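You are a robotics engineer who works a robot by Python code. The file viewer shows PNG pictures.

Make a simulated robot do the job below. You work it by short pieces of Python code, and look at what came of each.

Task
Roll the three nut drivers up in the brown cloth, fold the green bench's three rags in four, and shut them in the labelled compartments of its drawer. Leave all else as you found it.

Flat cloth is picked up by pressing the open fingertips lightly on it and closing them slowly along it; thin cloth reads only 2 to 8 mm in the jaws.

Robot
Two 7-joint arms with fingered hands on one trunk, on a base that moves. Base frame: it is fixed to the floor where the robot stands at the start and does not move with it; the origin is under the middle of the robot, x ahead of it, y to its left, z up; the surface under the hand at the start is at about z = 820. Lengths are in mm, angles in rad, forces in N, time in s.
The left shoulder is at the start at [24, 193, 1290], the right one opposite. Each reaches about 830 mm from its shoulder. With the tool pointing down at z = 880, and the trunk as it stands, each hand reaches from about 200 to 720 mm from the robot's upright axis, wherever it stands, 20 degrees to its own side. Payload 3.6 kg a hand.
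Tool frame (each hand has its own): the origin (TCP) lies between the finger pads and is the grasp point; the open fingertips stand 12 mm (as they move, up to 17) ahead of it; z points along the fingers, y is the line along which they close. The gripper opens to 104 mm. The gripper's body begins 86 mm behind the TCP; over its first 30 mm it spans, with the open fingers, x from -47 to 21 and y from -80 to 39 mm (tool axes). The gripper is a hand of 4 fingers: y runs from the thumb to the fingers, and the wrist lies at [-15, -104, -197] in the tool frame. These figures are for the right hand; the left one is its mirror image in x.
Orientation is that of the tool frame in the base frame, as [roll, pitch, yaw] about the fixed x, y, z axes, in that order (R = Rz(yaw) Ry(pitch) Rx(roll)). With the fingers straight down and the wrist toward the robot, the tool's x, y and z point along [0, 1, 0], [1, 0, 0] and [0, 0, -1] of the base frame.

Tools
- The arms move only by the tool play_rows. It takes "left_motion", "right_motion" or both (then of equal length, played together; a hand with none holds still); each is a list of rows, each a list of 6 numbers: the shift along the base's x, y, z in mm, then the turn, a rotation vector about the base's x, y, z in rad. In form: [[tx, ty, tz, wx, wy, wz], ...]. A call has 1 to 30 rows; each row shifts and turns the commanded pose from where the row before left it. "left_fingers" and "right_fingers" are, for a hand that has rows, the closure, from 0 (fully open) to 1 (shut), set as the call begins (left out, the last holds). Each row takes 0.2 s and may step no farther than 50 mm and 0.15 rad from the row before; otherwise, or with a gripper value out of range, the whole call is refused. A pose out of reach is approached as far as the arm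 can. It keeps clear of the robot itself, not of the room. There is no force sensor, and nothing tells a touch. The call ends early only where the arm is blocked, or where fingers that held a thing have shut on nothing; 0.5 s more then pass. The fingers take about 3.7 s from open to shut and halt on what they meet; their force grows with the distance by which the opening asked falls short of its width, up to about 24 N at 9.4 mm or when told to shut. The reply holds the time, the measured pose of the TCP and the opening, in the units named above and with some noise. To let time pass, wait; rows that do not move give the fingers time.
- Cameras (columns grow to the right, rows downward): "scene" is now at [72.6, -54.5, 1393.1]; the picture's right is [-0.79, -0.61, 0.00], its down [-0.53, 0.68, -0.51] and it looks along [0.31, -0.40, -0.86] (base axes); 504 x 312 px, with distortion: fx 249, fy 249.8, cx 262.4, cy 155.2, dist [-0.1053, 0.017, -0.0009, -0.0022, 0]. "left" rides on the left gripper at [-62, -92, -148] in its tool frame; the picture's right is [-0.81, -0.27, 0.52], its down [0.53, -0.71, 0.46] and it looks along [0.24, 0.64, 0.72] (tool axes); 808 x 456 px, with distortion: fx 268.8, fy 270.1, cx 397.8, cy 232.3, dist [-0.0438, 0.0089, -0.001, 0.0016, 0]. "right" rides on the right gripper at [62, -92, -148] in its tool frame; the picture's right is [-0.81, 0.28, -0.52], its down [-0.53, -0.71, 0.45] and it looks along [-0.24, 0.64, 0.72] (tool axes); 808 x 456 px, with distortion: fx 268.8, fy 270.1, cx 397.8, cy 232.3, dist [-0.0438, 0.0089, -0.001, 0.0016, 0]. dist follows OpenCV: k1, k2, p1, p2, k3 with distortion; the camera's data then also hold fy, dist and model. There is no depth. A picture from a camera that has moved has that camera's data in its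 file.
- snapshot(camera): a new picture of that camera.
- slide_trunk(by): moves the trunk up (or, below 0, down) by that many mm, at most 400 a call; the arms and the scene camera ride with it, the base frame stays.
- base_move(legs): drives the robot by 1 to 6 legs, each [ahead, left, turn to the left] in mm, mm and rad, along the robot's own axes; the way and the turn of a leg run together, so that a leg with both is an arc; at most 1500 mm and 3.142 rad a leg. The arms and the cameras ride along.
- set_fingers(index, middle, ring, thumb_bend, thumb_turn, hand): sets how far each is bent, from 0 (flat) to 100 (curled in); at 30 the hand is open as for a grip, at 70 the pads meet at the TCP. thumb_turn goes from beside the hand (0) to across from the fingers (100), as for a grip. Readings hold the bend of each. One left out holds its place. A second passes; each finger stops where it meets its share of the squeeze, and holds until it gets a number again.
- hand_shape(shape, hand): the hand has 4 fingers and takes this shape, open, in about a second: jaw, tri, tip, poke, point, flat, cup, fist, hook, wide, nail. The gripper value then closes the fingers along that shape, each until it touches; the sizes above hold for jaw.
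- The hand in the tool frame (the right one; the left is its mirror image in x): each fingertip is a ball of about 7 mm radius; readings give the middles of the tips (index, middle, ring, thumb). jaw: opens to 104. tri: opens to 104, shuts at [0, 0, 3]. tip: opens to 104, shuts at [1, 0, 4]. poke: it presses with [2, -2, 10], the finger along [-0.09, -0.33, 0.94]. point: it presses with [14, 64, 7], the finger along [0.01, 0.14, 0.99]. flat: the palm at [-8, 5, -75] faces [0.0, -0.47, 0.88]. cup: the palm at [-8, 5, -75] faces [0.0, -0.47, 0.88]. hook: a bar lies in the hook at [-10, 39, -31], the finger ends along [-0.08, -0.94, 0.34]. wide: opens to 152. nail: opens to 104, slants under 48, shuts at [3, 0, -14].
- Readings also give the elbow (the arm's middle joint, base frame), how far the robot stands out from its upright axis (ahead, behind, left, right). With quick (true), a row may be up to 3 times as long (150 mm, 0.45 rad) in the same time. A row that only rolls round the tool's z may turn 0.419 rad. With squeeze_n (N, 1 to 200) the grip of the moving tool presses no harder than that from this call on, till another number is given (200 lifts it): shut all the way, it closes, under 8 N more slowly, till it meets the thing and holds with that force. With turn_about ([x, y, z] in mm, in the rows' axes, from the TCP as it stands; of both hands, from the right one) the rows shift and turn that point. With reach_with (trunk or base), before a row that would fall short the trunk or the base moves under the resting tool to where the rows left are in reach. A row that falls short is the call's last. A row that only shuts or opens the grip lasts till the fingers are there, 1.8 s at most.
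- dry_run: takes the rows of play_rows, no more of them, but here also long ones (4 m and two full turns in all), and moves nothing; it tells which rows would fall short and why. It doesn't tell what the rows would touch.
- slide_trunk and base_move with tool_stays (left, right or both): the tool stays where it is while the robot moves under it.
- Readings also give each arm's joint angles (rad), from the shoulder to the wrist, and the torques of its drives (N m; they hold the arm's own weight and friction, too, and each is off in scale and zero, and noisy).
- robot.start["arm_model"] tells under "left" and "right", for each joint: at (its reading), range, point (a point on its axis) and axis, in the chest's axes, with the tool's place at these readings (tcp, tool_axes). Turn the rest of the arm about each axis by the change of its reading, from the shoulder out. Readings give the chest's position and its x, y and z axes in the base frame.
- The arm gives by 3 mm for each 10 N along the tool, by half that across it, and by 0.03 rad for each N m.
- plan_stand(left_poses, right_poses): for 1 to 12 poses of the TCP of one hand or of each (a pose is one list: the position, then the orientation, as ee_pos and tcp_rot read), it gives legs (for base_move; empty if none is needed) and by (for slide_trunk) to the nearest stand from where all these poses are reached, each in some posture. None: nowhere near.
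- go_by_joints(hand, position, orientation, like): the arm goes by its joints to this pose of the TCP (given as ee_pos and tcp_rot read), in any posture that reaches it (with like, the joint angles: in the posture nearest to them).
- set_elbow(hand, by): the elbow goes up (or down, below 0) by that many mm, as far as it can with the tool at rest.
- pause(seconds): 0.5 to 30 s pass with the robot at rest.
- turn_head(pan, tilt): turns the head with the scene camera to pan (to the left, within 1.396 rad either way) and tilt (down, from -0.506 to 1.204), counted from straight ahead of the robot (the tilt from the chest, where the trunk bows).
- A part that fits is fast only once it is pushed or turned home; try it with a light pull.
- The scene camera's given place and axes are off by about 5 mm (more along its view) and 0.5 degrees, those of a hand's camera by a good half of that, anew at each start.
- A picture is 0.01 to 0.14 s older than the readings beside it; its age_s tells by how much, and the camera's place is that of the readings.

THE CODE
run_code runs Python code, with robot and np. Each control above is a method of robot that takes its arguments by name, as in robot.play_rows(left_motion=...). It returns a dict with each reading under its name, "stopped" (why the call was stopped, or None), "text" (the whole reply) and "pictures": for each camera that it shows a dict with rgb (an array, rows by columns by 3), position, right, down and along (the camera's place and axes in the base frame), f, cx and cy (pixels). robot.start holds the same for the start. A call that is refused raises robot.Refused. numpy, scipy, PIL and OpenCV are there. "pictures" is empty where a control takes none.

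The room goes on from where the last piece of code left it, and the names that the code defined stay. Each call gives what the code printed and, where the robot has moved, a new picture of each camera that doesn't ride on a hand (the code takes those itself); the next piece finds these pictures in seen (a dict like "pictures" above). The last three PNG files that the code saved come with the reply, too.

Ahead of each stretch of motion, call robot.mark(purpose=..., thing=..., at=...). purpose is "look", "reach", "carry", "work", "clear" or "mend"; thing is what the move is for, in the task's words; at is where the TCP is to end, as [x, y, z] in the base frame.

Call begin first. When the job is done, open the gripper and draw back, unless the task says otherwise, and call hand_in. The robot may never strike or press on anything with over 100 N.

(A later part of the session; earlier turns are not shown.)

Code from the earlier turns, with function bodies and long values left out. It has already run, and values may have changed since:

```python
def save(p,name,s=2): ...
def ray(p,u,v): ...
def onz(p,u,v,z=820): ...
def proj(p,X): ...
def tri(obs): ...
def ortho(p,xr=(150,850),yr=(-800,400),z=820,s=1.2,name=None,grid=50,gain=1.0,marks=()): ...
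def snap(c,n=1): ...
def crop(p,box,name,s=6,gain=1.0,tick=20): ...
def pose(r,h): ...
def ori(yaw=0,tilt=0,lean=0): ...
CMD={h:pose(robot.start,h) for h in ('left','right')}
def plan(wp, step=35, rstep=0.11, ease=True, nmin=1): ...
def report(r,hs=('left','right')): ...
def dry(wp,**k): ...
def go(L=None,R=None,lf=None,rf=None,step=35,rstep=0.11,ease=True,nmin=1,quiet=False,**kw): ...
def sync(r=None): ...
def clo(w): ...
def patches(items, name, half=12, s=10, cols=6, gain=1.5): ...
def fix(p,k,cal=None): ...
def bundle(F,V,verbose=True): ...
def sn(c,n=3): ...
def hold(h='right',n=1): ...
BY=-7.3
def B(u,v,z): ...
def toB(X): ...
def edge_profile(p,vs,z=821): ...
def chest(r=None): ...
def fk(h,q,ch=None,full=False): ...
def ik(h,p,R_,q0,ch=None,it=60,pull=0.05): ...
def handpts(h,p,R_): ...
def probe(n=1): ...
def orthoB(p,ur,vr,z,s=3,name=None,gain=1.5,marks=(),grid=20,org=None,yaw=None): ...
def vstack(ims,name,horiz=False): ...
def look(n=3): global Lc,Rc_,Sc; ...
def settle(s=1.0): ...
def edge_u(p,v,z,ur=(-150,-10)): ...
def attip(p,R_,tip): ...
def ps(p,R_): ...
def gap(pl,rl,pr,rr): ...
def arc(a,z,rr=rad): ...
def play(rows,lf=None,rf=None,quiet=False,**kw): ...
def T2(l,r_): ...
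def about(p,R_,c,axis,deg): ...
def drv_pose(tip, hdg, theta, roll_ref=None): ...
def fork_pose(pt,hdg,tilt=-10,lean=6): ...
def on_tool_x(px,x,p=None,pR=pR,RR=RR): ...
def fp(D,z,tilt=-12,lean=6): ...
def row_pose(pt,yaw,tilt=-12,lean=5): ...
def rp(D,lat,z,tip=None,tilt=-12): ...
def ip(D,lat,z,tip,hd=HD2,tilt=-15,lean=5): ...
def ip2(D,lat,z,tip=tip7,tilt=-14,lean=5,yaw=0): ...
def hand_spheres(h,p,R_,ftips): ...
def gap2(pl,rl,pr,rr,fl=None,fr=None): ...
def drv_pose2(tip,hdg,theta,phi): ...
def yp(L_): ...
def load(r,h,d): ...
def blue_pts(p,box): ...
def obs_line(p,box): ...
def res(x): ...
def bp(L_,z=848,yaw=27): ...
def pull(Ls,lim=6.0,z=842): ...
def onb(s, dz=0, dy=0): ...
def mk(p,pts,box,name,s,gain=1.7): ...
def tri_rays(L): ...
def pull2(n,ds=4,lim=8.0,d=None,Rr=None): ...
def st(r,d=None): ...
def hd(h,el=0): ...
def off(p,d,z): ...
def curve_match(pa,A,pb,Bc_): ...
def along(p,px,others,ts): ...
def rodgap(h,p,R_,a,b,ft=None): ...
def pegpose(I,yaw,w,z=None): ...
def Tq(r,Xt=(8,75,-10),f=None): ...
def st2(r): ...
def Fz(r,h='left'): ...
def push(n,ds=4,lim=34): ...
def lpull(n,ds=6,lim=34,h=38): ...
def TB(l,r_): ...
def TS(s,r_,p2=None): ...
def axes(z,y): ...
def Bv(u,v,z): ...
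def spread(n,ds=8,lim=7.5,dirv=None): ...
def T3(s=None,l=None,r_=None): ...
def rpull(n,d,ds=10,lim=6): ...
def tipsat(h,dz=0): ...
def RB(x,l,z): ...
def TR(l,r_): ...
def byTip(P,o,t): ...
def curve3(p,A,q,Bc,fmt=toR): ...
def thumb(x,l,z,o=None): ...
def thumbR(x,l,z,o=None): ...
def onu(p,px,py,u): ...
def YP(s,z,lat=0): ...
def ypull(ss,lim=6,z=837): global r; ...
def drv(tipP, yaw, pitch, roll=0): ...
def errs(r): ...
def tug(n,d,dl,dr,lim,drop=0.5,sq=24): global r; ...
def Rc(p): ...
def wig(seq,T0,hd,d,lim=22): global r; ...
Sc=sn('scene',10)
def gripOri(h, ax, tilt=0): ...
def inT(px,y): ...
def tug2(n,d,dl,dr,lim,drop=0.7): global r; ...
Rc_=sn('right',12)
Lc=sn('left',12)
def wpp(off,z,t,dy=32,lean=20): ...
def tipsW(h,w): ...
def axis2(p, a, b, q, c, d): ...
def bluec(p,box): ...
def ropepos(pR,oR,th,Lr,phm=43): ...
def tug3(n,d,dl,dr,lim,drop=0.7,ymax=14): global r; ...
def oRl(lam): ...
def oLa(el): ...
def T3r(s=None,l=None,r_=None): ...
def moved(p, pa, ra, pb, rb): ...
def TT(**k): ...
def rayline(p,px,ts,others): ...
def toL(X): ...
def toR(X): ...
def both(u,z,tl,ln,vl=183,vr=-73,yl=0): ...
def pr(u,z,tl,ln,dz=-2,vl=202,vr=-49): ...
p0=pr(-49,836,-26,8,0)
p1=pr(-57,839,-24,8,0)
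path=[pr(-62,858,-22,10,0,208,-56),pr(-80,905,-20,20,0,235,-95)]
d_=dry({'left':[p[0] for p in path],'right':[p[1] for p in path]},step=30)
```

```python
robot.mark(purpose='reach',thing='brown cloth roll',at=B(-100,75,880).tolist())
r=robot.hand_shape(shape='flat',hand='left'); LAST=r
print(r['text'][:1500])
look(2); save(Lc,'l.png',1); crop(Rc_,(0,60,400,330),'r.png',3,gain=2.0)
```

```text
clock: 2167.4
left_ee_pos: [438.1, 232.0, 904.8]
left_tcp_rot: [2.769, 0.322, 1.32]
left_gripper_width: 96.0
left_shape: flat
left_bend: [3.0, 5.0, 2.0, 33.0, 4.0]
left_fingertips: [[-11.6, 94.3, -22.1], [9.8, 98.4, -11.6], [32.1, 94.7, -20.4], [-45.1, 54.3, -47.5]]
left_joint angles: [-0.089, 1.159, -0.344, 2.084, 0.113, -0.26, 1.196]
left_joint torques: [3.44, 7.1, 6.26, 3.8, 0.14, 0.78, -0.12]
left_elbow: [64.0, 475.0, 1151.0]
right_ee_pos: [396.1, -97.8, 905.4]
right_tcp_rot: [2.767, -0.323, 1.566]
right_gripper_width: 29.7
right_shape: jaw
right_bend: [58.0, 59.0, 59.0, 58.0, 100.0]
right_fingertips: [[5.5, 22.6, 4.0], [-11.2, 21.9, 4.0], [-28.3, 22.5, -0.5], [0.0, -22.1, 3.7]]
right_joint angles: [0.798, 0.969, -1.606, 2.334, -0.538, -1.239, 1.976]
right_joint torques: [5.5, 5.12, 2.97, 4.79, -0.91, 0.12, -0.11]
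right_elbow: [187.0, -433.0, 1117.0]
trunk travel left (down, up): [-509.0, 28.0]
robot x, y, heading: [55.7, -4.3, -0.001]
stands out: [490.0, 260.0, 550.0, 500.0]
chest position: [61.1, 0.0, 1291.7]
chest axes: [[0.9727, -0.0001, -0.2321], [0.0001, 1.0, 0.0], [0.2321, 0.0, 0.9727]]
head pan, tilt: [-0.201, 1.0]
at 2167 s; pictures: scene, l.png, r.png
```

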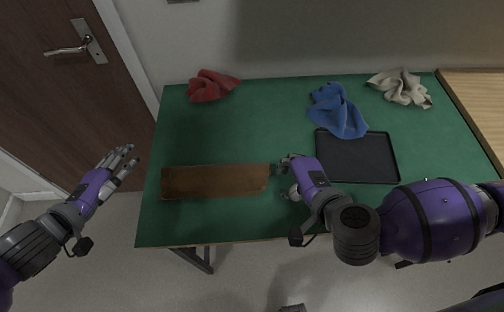

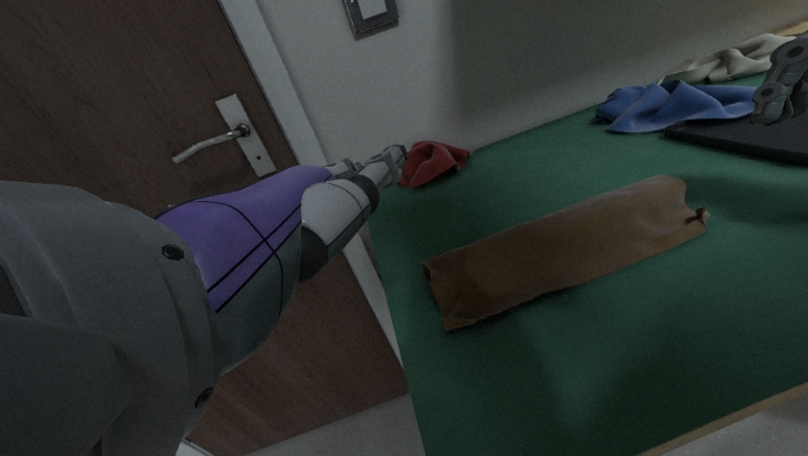

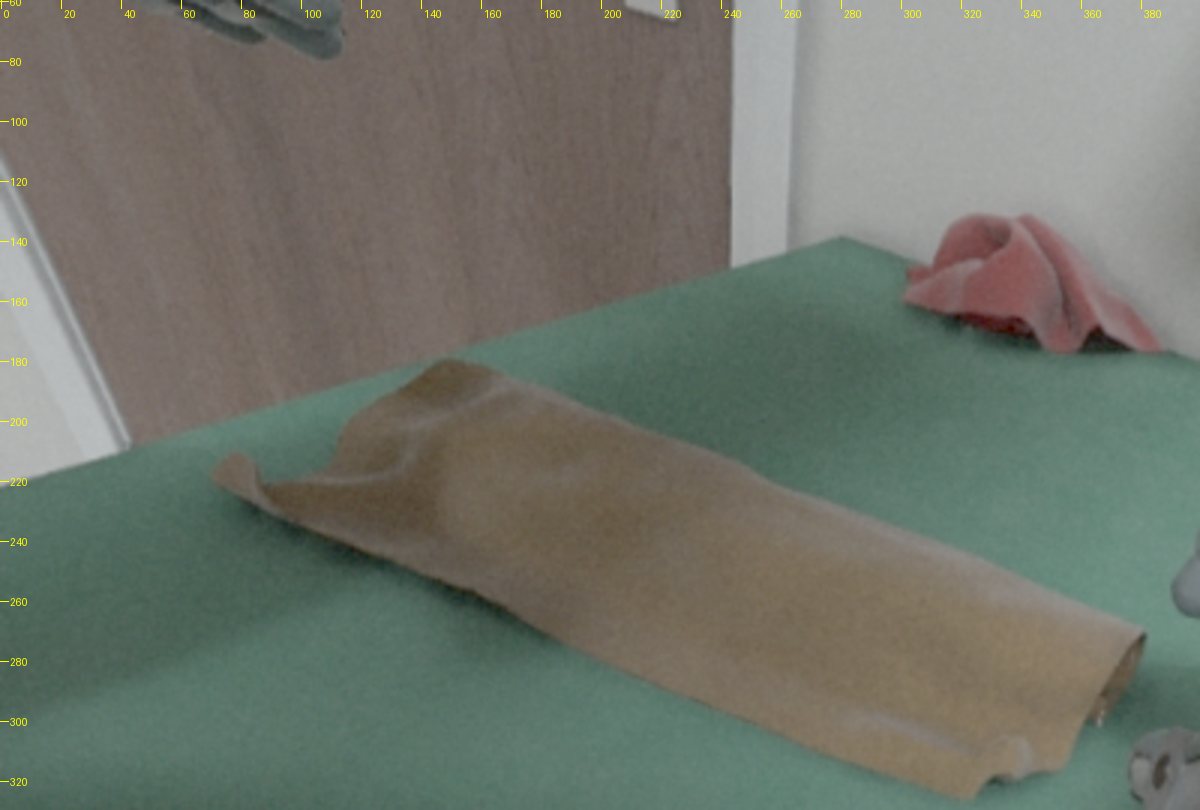

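```python
r=robot.set_fingers(hand='left',index=5,middle=2,ring=4,thumb_bend=12,thumb_turn=0); LAST=r
ft=np.array(r['left_fingertips']); n_=np.array([0,-0.469,0.883]); print(ft,ft@n_,r['left_bend'])
oF=ori(BY,-28,0); tF=ft[:3].mean(0)
wl=[(byTip(B(8,120,925),ori(BY,-26,-8),tF),ori(BY,-26,-8)),(byTip(B(8,73,885),oF,tF),oF)]
oV=ori(BY+5,0,68)
wr=[(B(20,-135,915),ori(BY,-10,45)),(B(125,-135,905),oV)]
print([toB(w[0]).round() for w in wl],[gap2(*a,*b) for a,b in zip(wl,wr)])
d_=dry({'left':wl,'right':wr},step=30)
if 'every row' in d_['text']:
    r=go(L=wl,R=wr,step=28)
    look(4); save(Rc_,'r.png',1); crop(Rc_,(100,230,400,456),'r2.png',4,gain=2.0); save(Lc,'l.png',1)
```

```text
[[-10.5  90.5 -18.7]
 [ 11.3 102.7 -16.2]
 [ 31.6  92.5 -19.4]
 [-98.5   7.3 -63.3]] [-58.9566 -62.4709 -60.5127 -59.3176] [5.0, 2.0, 4.0, 33.0, 3.0]
[array([-70., 107., 868.]), array([-68.,  62., 824.])] [(np.float64(165.3), 33, 33), (np.float64(196.1), 0, 33)]
dry 10 every row is in reach
left fingertips at the last pose, as now bent (base frame): [[498.0, 40.0, 884.0], [513.0, 59.0, 887.0], [505.0, 81.0, 885.0], [393.0, -35.0, 883.0]]
right fingertips at the last pose, as now bent (base frame): [[616.0, -158.0, 909.0], [616.0, -165.0, 894.0], [616.0, -175.0, 879.0], [571.0, -160.0, 904.0]]
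left pos [428.5  58.1 824. ] err [-0.3  0.4 -0.3] rerr [ 0.1 -0.1 -0.1] w 161.6 bend [5.0, 2.0, 4.0, 20.0, 0.0] elbow [18.0, 268.0, 989.0]
right pos [ 593.8 -163.4  905.5] err [-0.9 -1.   0.5] rerr [-0.1 -0.   0.1] w 29.7 bend [58.0, 59.0, 59.0, 58.0, 100.0] elbow [229.0, -394.0, 1098.0]
["left joints allow a turn about the tool's z of: [2.094, -0.175]", "right joints allow a turn about the tool's z of: [0.349, -0.524]"]
at 2171 s; pictures: scene, r.png, r2.png, l.png
```

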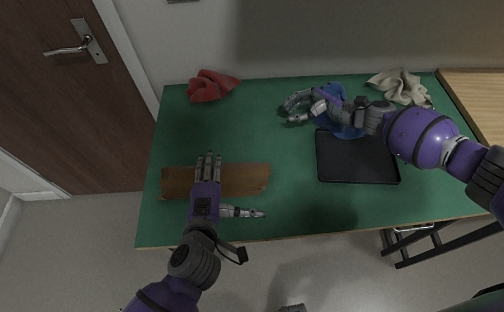

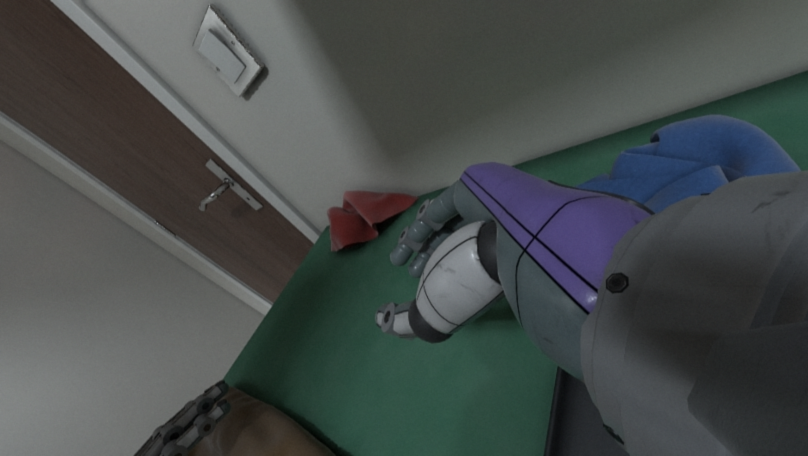

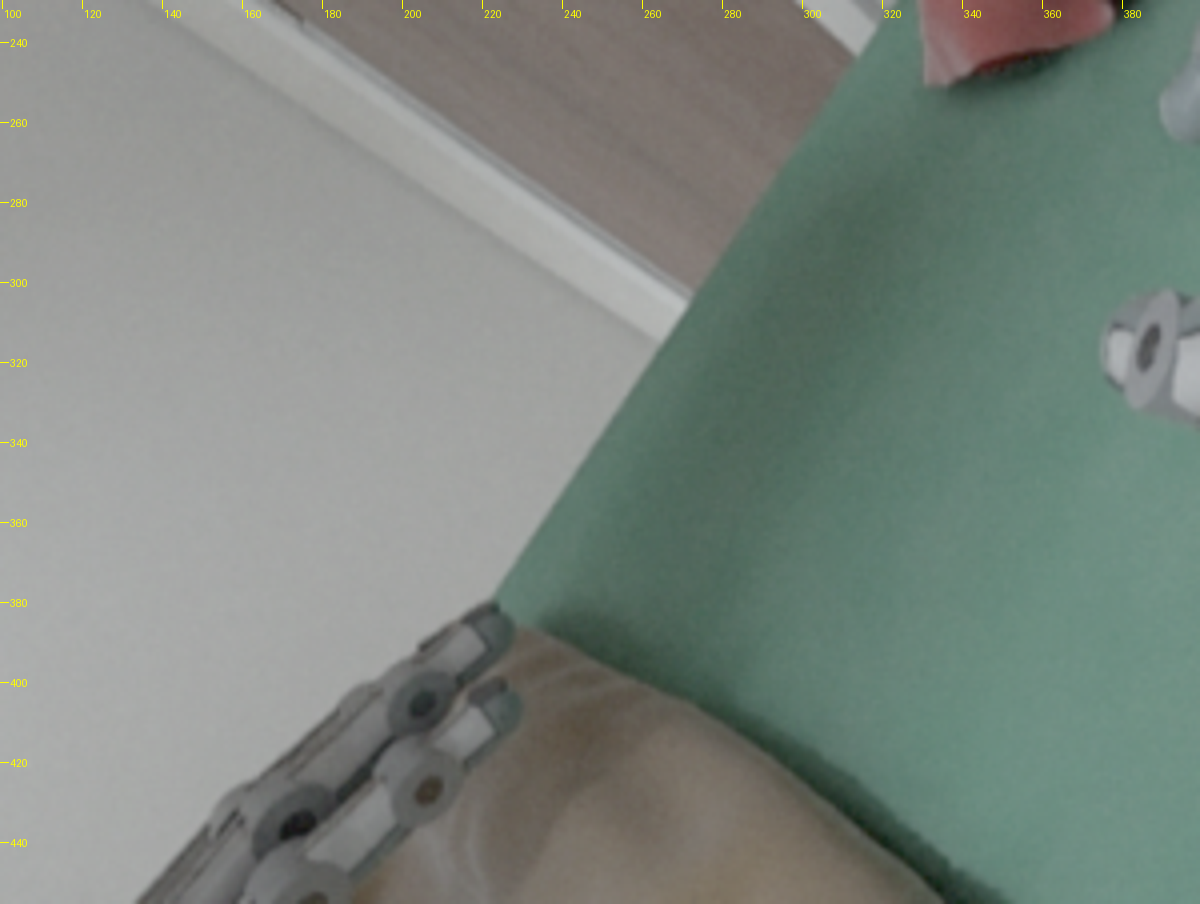

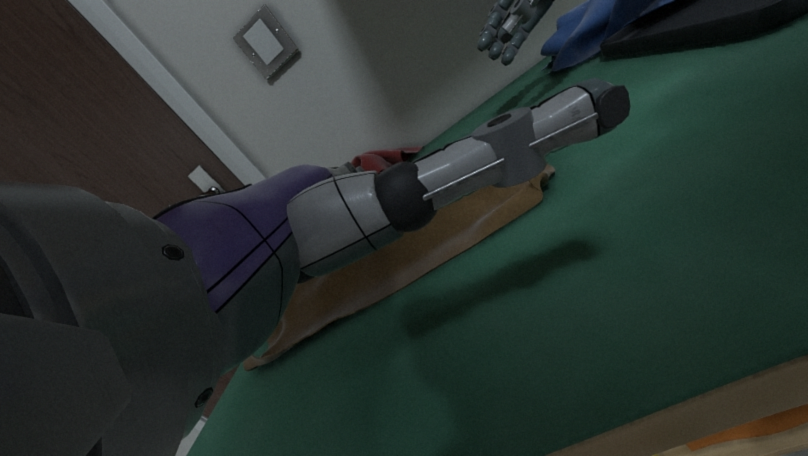

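```python
oV=ori(BY+38,0,68)
ft=np.array(LAST['left_fingertips']); tF=ft[:3].mean(0)
wl=[(byTip(B(8,73,864),oF,tF),oF)]; wr=[(B(60,-135,905),oV)]
d_=dry({'left':wl,'right':wr},step=30)
def lerr(r): 
    p,o=pose(r,'left'); a=p+o.apply(np.array(r['left_fingertips'])[:3].mean(0)); b=CMD['left'][0]+CMD['left'][1].apply(tF); return toB(a).round(1),(toB(a)-toB(b)).round(1),r['left_bend'][:3]
if 'every row' in d_['text']:
    r=go(L=wl,R=wr,step=20,quiet=True); print(lerr(r))
    look(4); crop(Rc_,(100,130,500,456),'r.png',3,gain=2.0); crop(Lc,(220,130,600,400),'l.png',3,gain=2.2); crop(Sc,(150,135,285,225),'s.png',7,gain=1.9)
```

```text
dry 7 every row is in reach
left fingertips at the last pose, as now bent (base frame): [[498.0, 40.0, 862.0], [512.0, 59.0, 866.0], [505.0, 81.0, 863.0], [339.0, -39.0, 860.0]]
right fingertips at the last pose, as now bent (base frame): [[546.0, -139.0, 910.0], [549.0, -144.0, 894.0], [554.0, -153.0, 879.0], [509.0, -164.0, 904.0]]
(array([  7.6,  74.1, 863.9]), array([-0.4,  1.1, -0.1]), [5.0, 2.0, 4.0])
at 2173 s; pictures: scene, r.png, l.png, s.png
```

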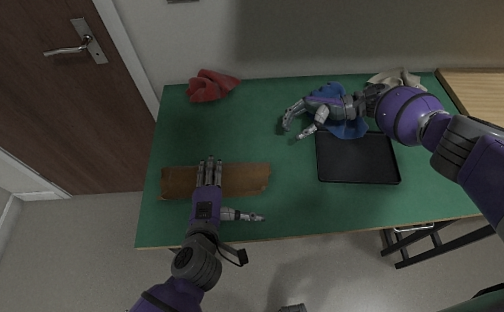

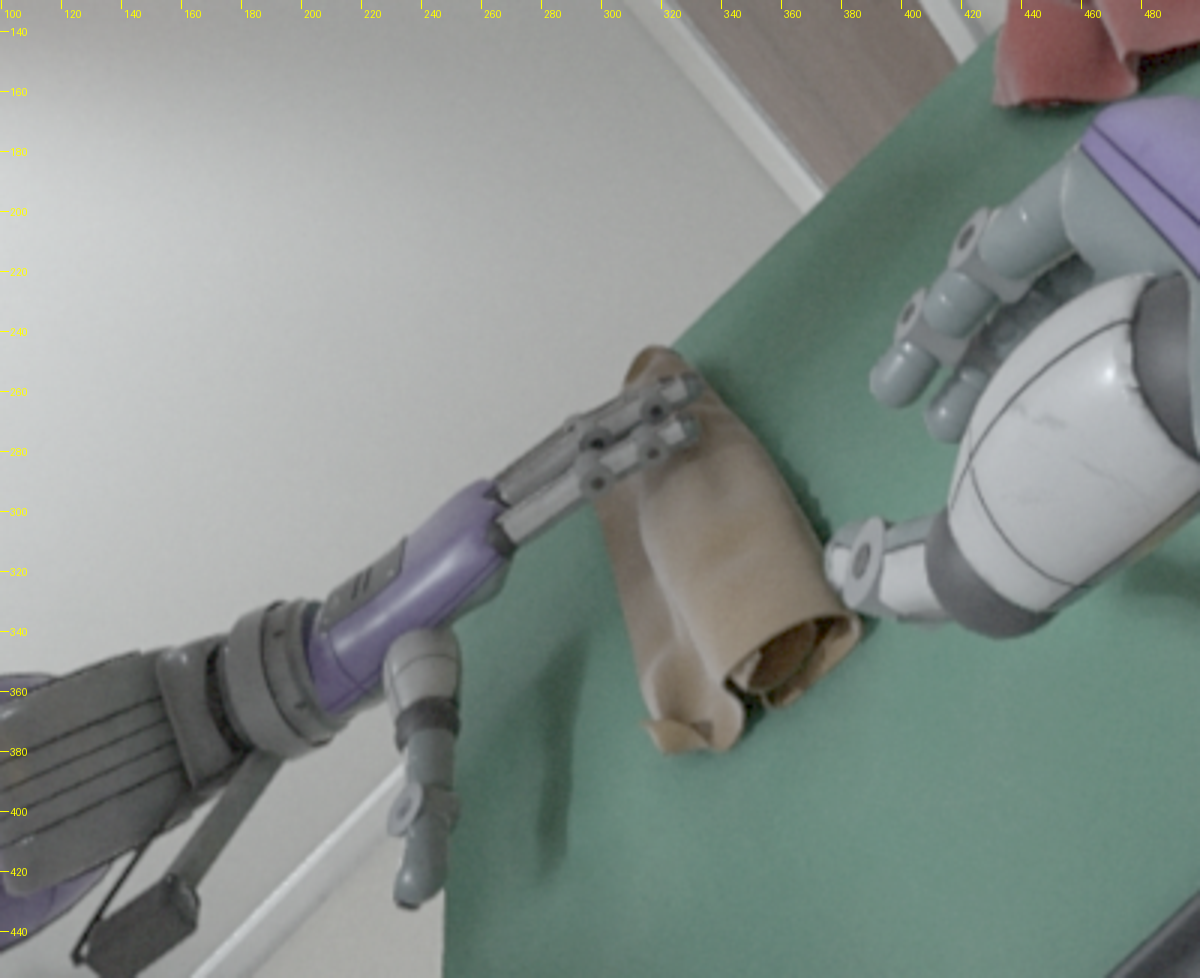

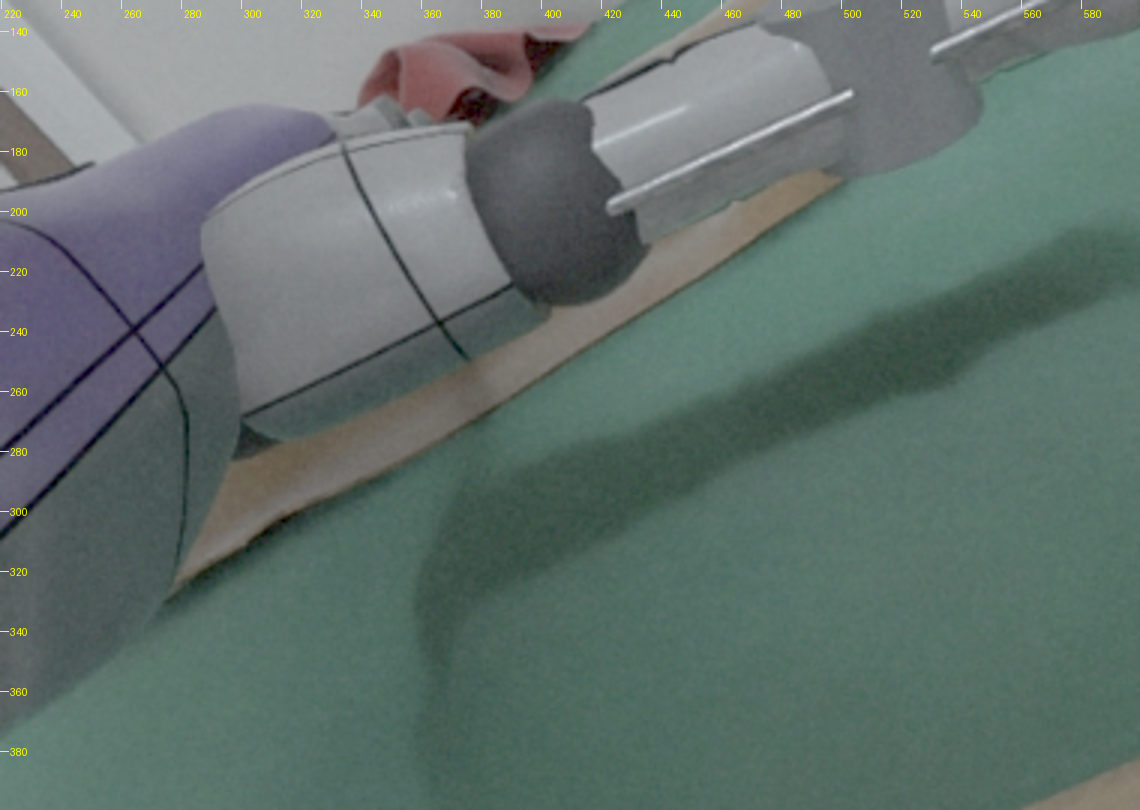

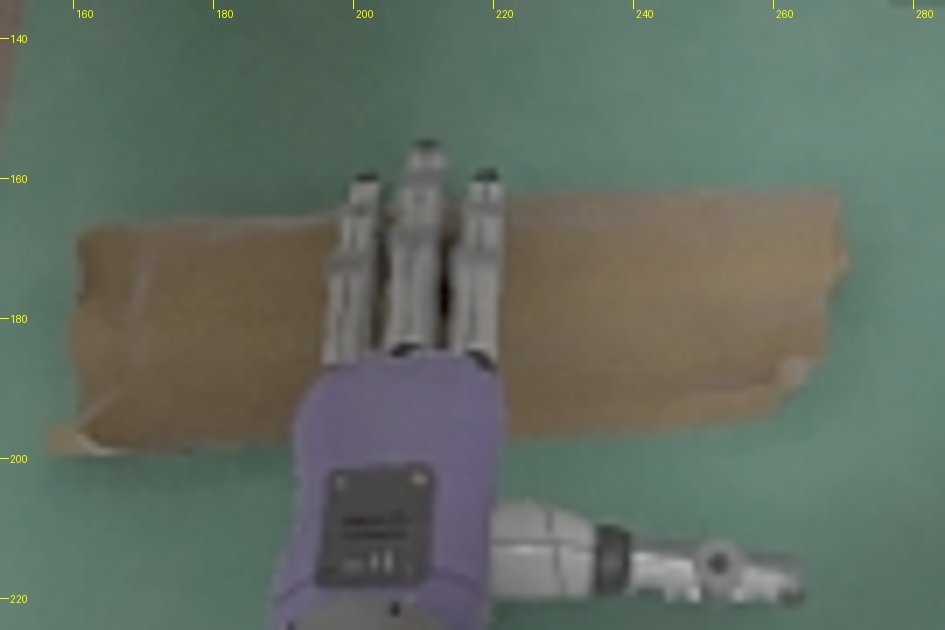

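```python
robot.mark(purpose='work',thing='brown cloth roll',at=byTip(B(110,73,848),oF,tF).tolist())
crop(Rc_,(300,310,400,400),'a.png',10,gain=2.0)
for z in (859,855,852,849,846):
    r=go(L=[(byTip(B(6,73,z),oF,tF),oF)],step=5,quiet=True); e=lerr(r); print(z,e)
    if e[1][2]>1.8 or r['stopped']: break
look(4); crop(Rc_,(240,220,420,400),'r.png',5,gain=2.0); crop(Sc,(150,135,285,225),'s.png',7,gain=1.9)
```

```text
859 (array([  5.6,  74.2, 859. ]), array([-0.4,  1.2, -0. ]), [5.0, 2.0, 4.0])
855 (array([  5.5,  74.2, 854.7]), array([-0.5,  1.2, -0.3]), [5.0, 2.0, 4.0])
852 (array([  5.4,  73.9, 851.8]), array([-0.6,  0.9, -0.2]), [5.0, 2.0, 4.0])
849 (array([  5.3,  73.8, 848.8]), array([-0.7,  0.8, -0.2]), [5.0, 2.0, 4.0])
846 (array([  5.4,  74. , 847.3]), array([-0.6,  1. ,  1.3]), [4.0, 2.0, 4.0])
at 2176 s; pictures: scene, a.png, r.png, s.png
```

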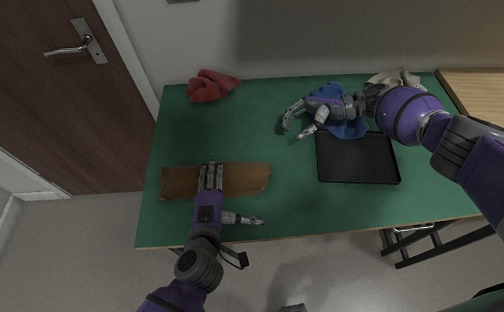

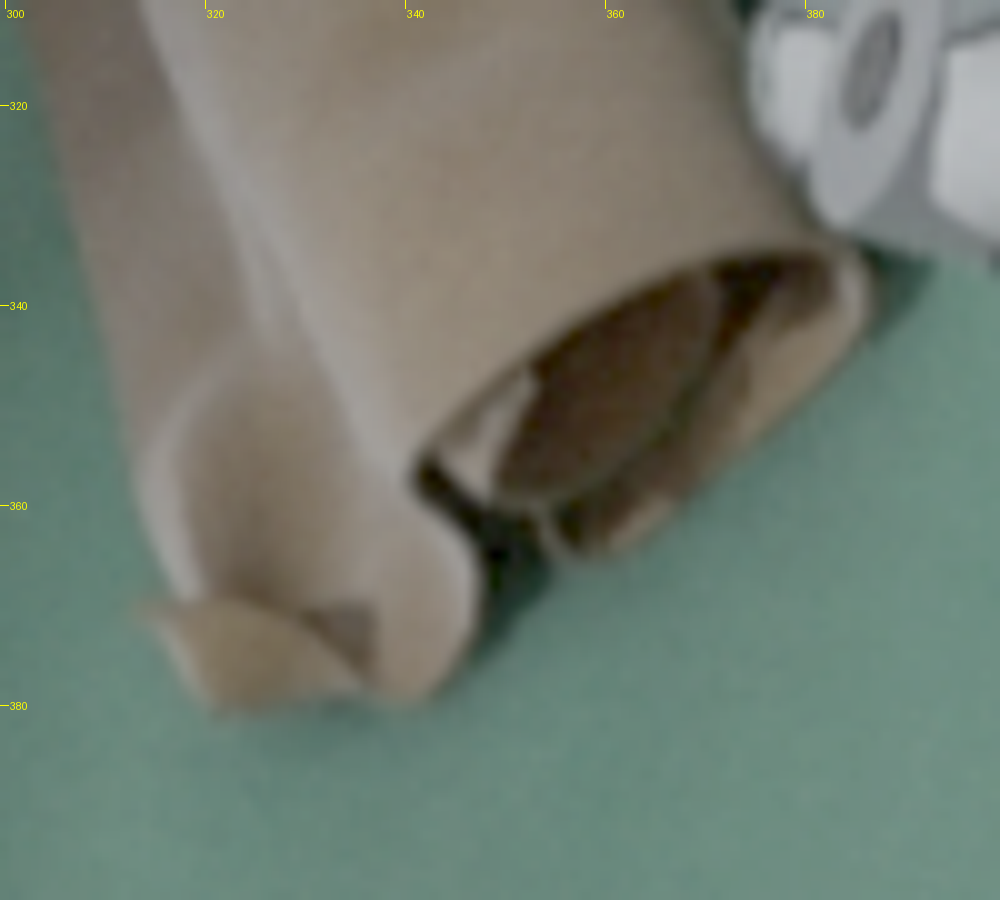

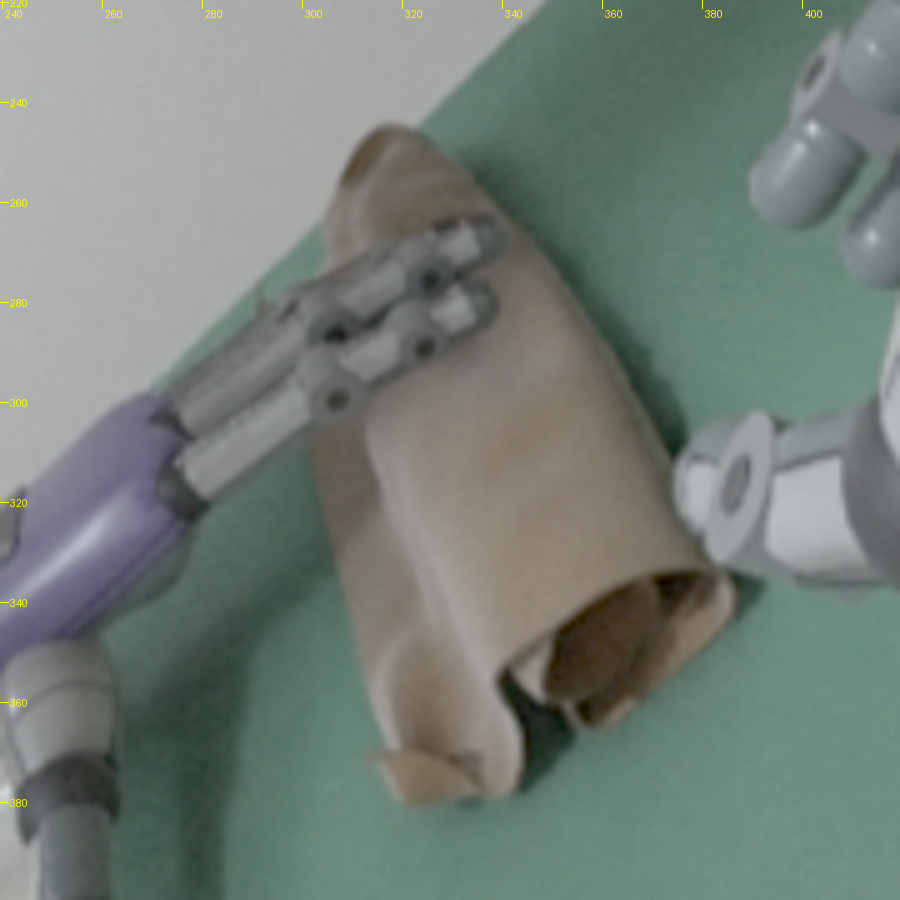

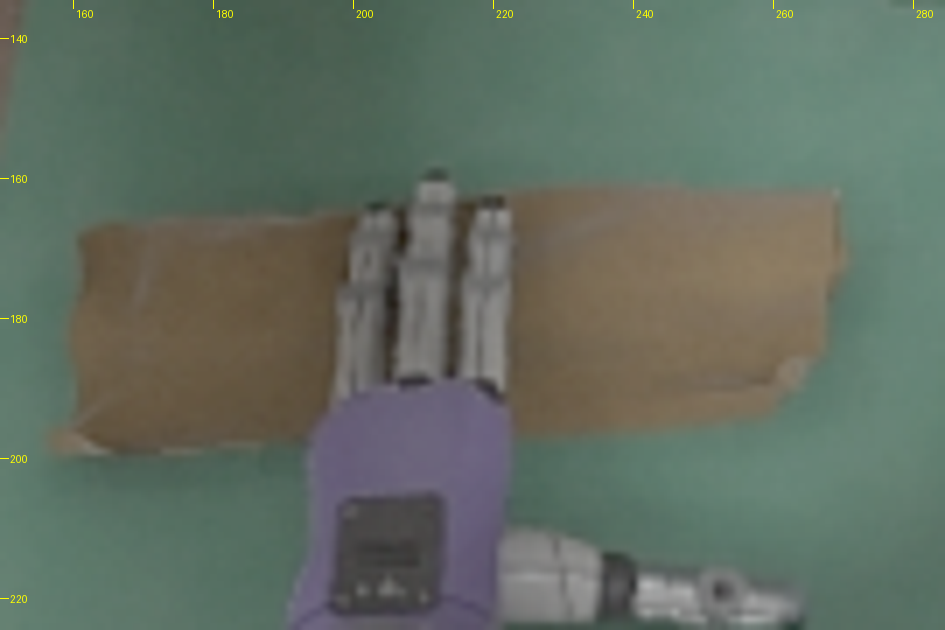

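```python
def stroke(u,z,o=None,n=3):
    o=oF if o is None else o
    r=go(L=[(byTip(B(u,73,z),o,tF),o)],step=5,quiet=True); print(u,z,lerr(r),r['stopped']); return r
r=stroke(20,843.5)
r=stroke(36,841.5)
look(4); crop(Rc_,(240,200,440,400),'r.png',5,gain=2.0); crop(Sc,(150,125,285,215),'s.png',7,gain=1.9)
```

```text
20 843.5 (array([ 19.8,  73.8, 846.1]), array([-0.2,  0.8,  2.6]), [2.0, 2.0, 4.0]) None
36 841.5 (array([ 35.4,  73.8, 843.7]), array([-0.6,  0.8,  2.2]), [2.0, 2.0, 4.0]) None
at 2179 s; pictures: scene, r.png, s.png
```

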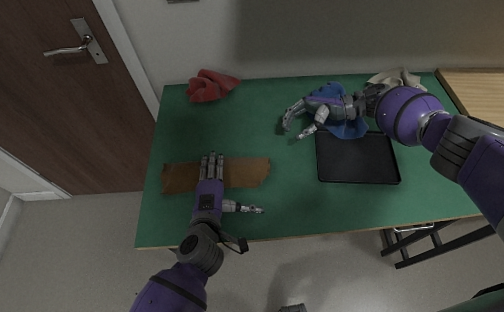

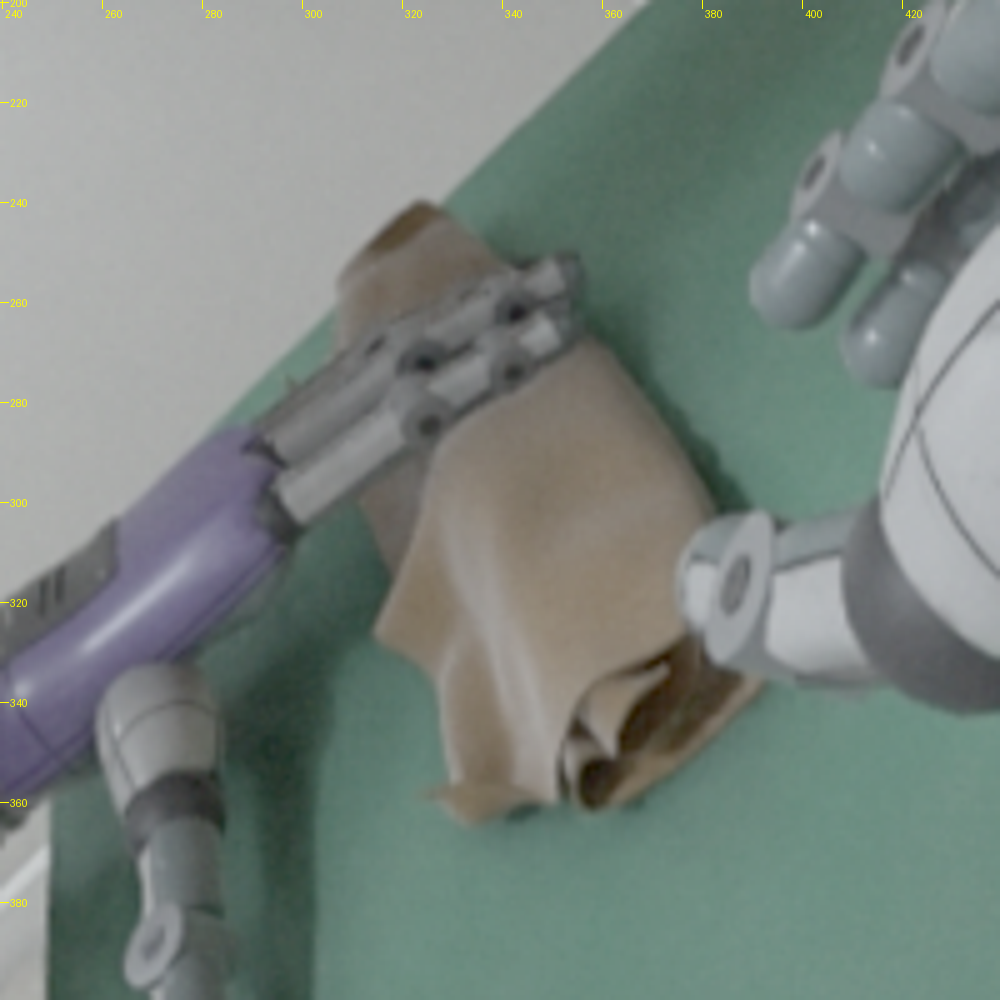

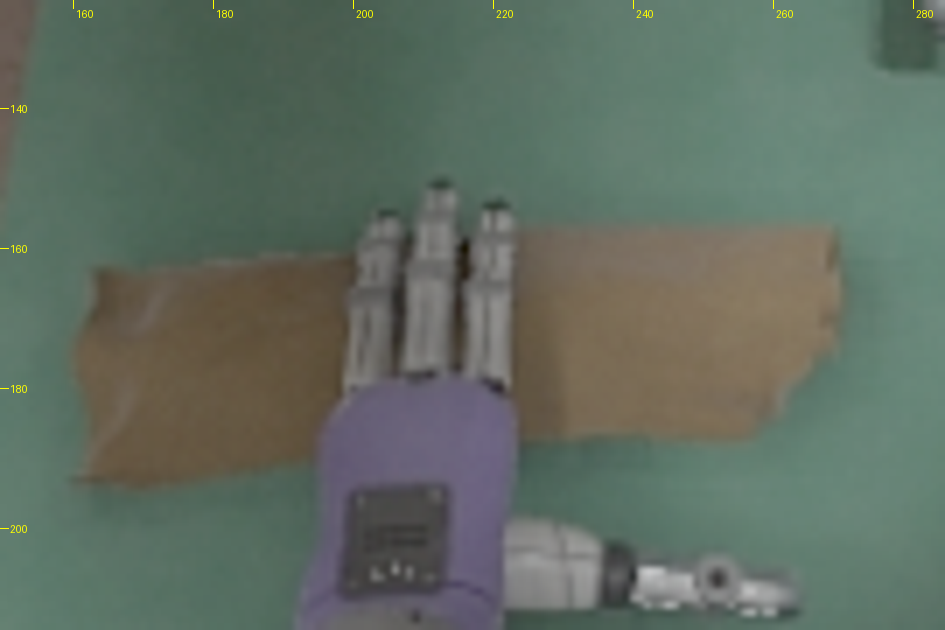

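```python
r=stroke(52,840)
r=stroke(68,838.5)
look(4); crop(Rc_,(240,180,440,380),'r.png',5,gain=2.0); crop(Sc,(150,120,285,210),'s.png',7,gain=1.9); crop(Lc,(220,130,640,400),'l.png',2,gain=2.2)
```

```text
52 840 (array([ 51.7,  73.6, 842.3]), array([-0.3,  0.6,  2.3]), [3.0, 2.0, 4.0]) None
68 838.5 (array([ 67.3,  74.1, 841.1]), array([-0.7,  1.1,  2.6]), [3.0, 2.0, 4.0]) None
at 2181 s; pictures: scene, r.png, s.png, l.png
```

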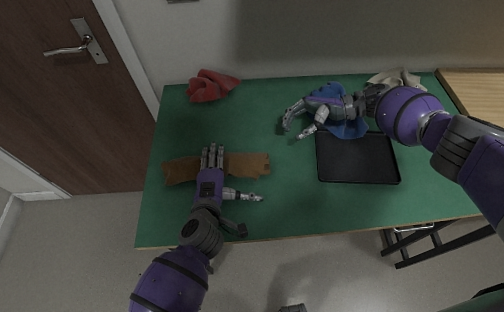

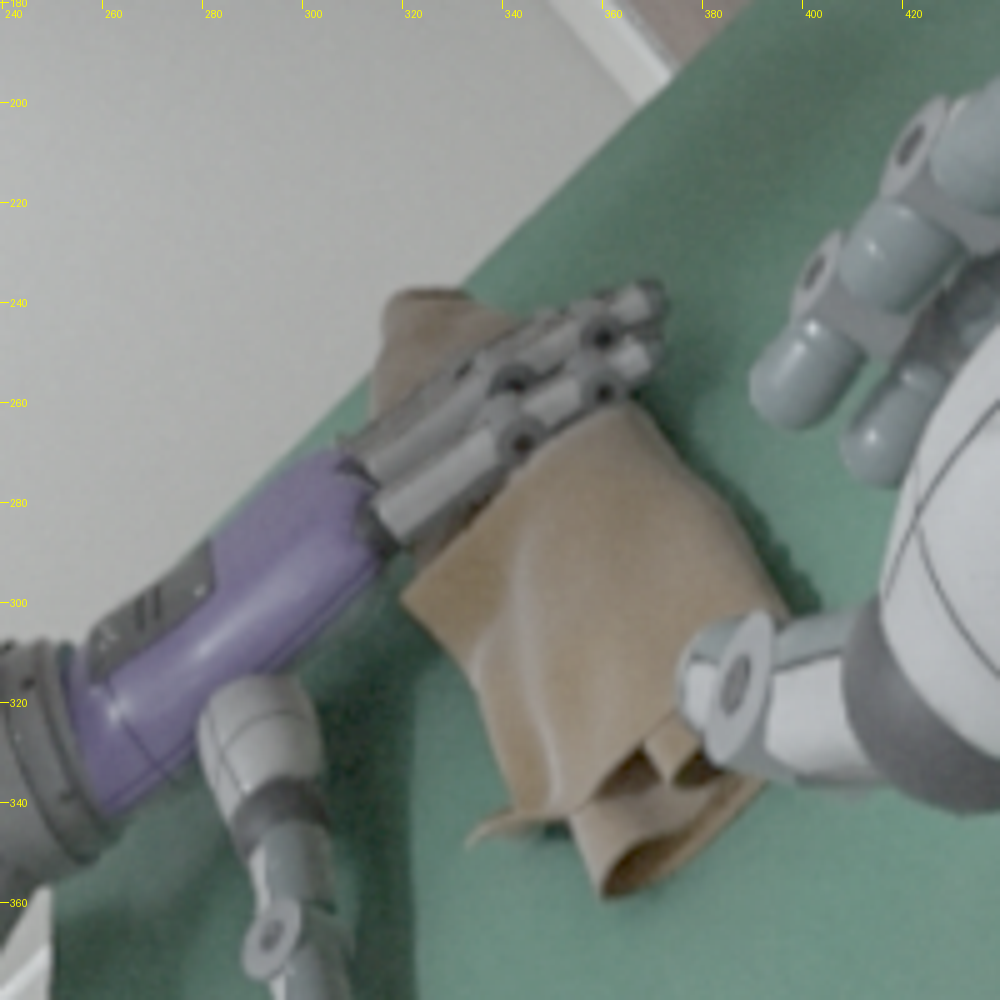

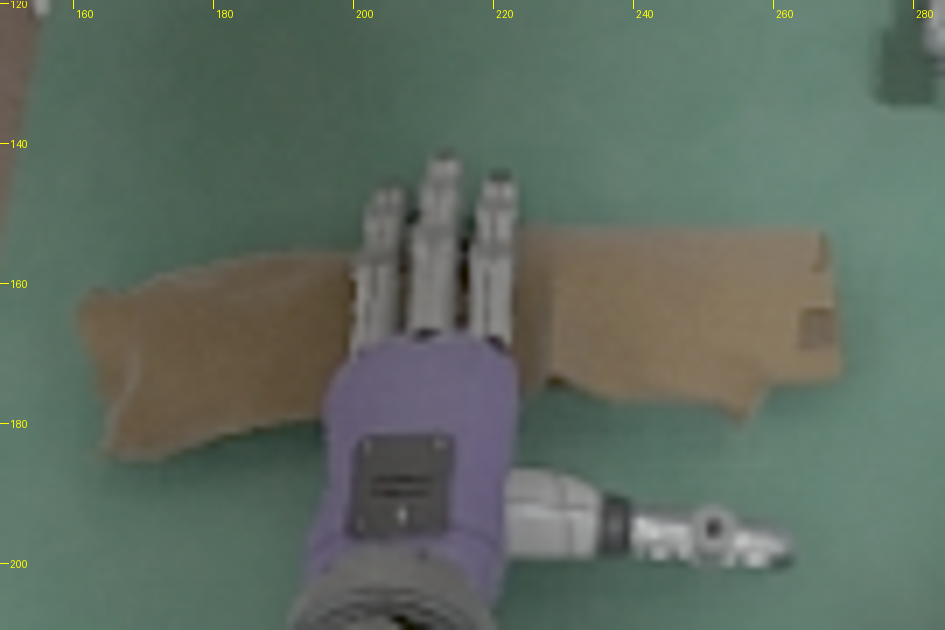

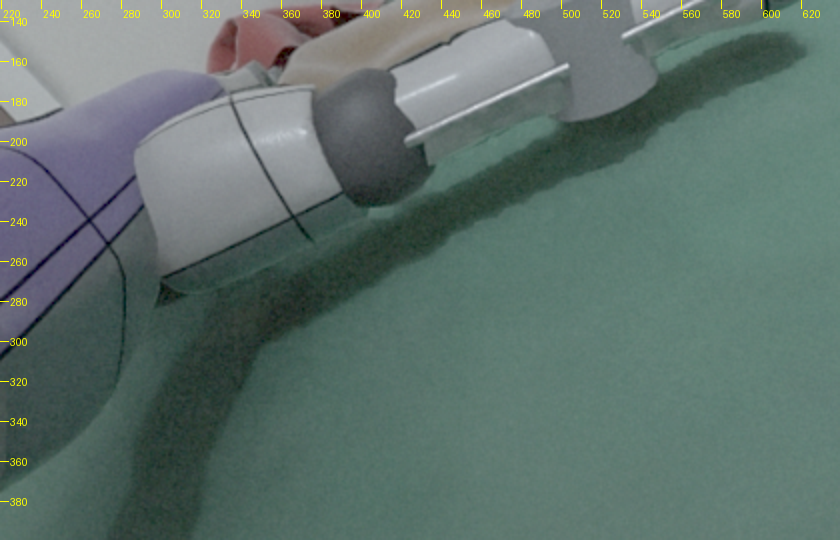

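```python
r=stroke(84,837.5)
r=stroke(100,836.5)
look(4); crop(Rc_,(260,160,460,380),'r.png',5,gain=2.0); crop(Sc,(150,115,285,205),'s.png',7,gain=1.9); crop(Lc,(220,100,640,400),'l.png',2,gain=2.2)
```

```text
84 837.5 (array([ 83.3,  74.2, 839. ]), array([-0.7,  1.2,  1.5]), [4.0, 2.0, 4.0]) None
100 836.5 (array([ 98.9,  74.2, 837.8]), array([-1.1,  1.2,  1.3]), [4.0, 2.0, 4.0]) None
at 2185 s; pictures: scene, r.png, s.png, l.png
```

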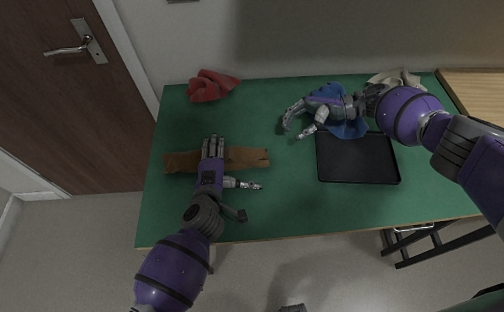

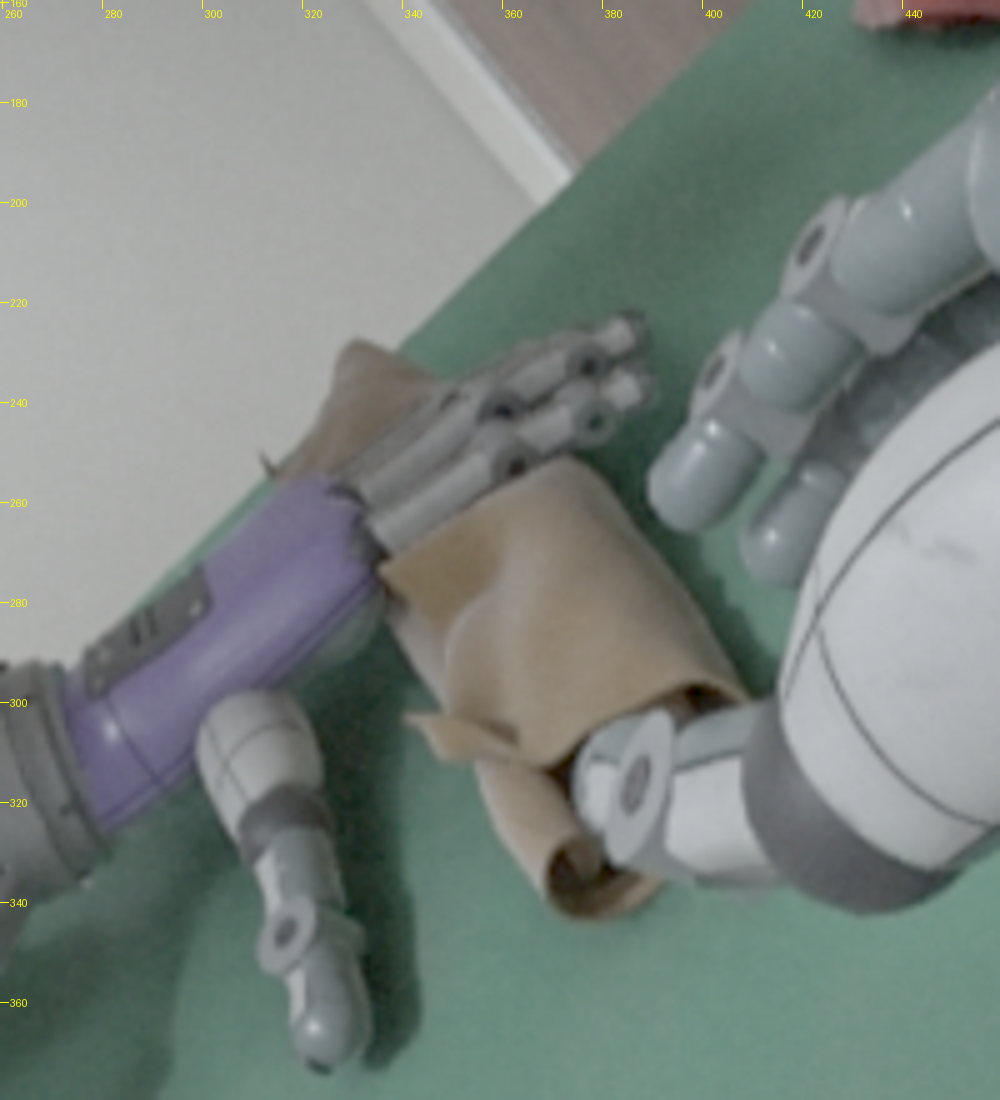

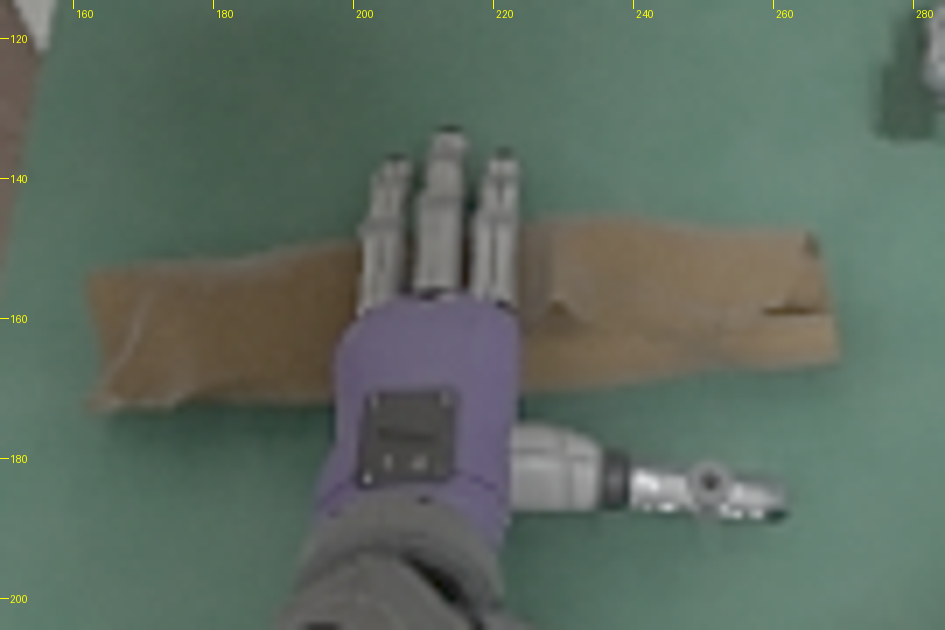

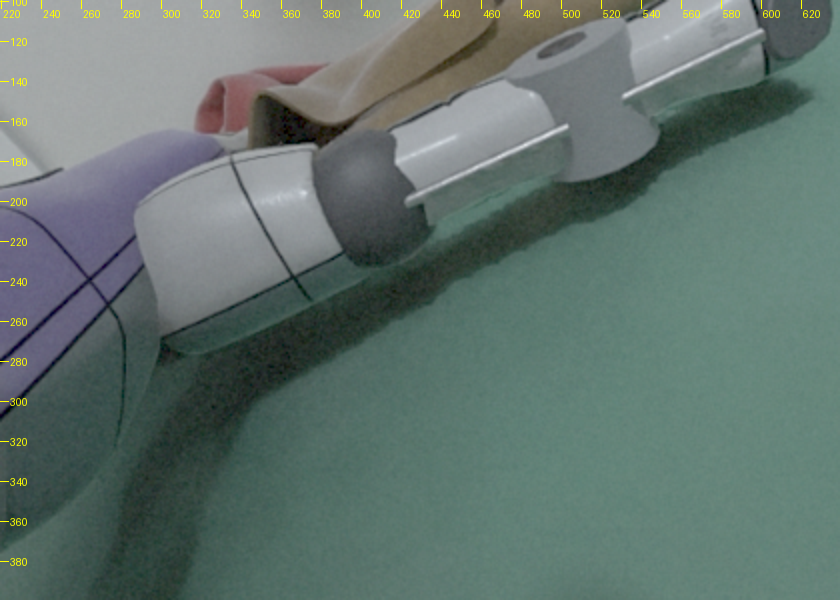

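```python
wl=[(byTip(B(98,73,850),oF,tF),oF),(byTip(B(80,73,864),oF,tF),oF),(byTip(B(56,73,866),oF,tF),oF)]
wr=[(B(70,-137,905),oV),(B(90,-139,905),oV),(B(115,-141,905),oV)]
d_=dry({'left':wl,'right':wr},step=30)
if 'every row' in d_['text']:
    r=go(L=wl,R=wr,step=12,quiet=True); print(lerr(r))
    look(4); crop(Rc_,(220,200,420,420),'r.png',5,gain=2.0); orthoB(Sc,(-80,140),(-140,250),838,2,'s.png'); crop(Lc,(220,100,640,400),'l.png',2,gain=2.2)
```

```text
dry 3 right hand would fall short: row 2, 3 (row 2: the arm is stretched; short by 13.0 mm and 0.0 rad; the last pose is in reach with the trunk moved by -100.0 mm; with reach_with the robot looks for a place from which the rows are in reach)
left fingertips at the last pose, as now bent (base frame): [[545.0, 34.0, 866.0], [560.0, 53.0, 868.0], [552.0, 75.0, 866.0], [384.0, -44.0, 862.0]]
right fingertips at the last pose, as now bent (base frame): [[600.0, -152.0, 910.0], [603.0, -157.0, 894.0], [608.0, -166.0, 879.0], [562.0, -177.0, 904.0]]
at 2189 s; pictures: scene
```

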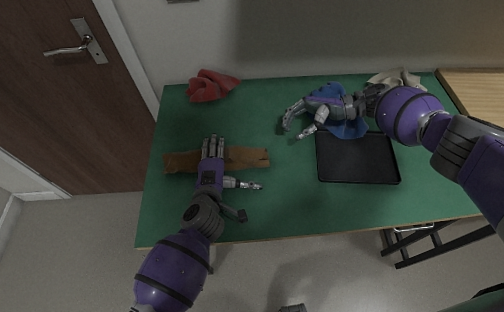

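```python
oV2=ori(BY+20,0,68)
wr=[(B(75,-137,905),ori(BY+32,0,68)),(B(100,-139,905),ori(BY+26,0,68)),(B(125,-141,905),oV2)]
d_=dry({'left':wl,'right':wr},step=30)
if 'every row' in d_['text']:
    r=go(L=wl,R=wr,step=12,quiet=True); print(lerr(r))
    look(4); crop(Rc_,(200,220,420,456),'r.png',4,gain=2.0); orthoB(Sc,(-80,140),(-140,250),838,2,'s.png'); crop(Lc,(220,100,640,400),'l.png',2,gain=2.2)
```

```text
dry 4 every row is in reach
left fingertips at the last pose, as now bent (base frame): [[545.0, 34.0, 866.0], [560.0, 53.0, 868.0], [552.0, 75.0, 866.0], [384.0, -44.0, 862.0]]
right fingertips at the last pose, as now bent (base frame): [[614.0, -159.0, 910.0], [615.0, -165.0, 894.0], [617.0, -175.0, 879.0], [570.0, -172.0, 904.0]]
(array([ 55. ,  74.7, 865.8]), array([-1. ,  1.7, -0.2]), [5.0, 2.0, 4.0])
at 2196 s; pictures: scene, r.png, s.png, l.png
```

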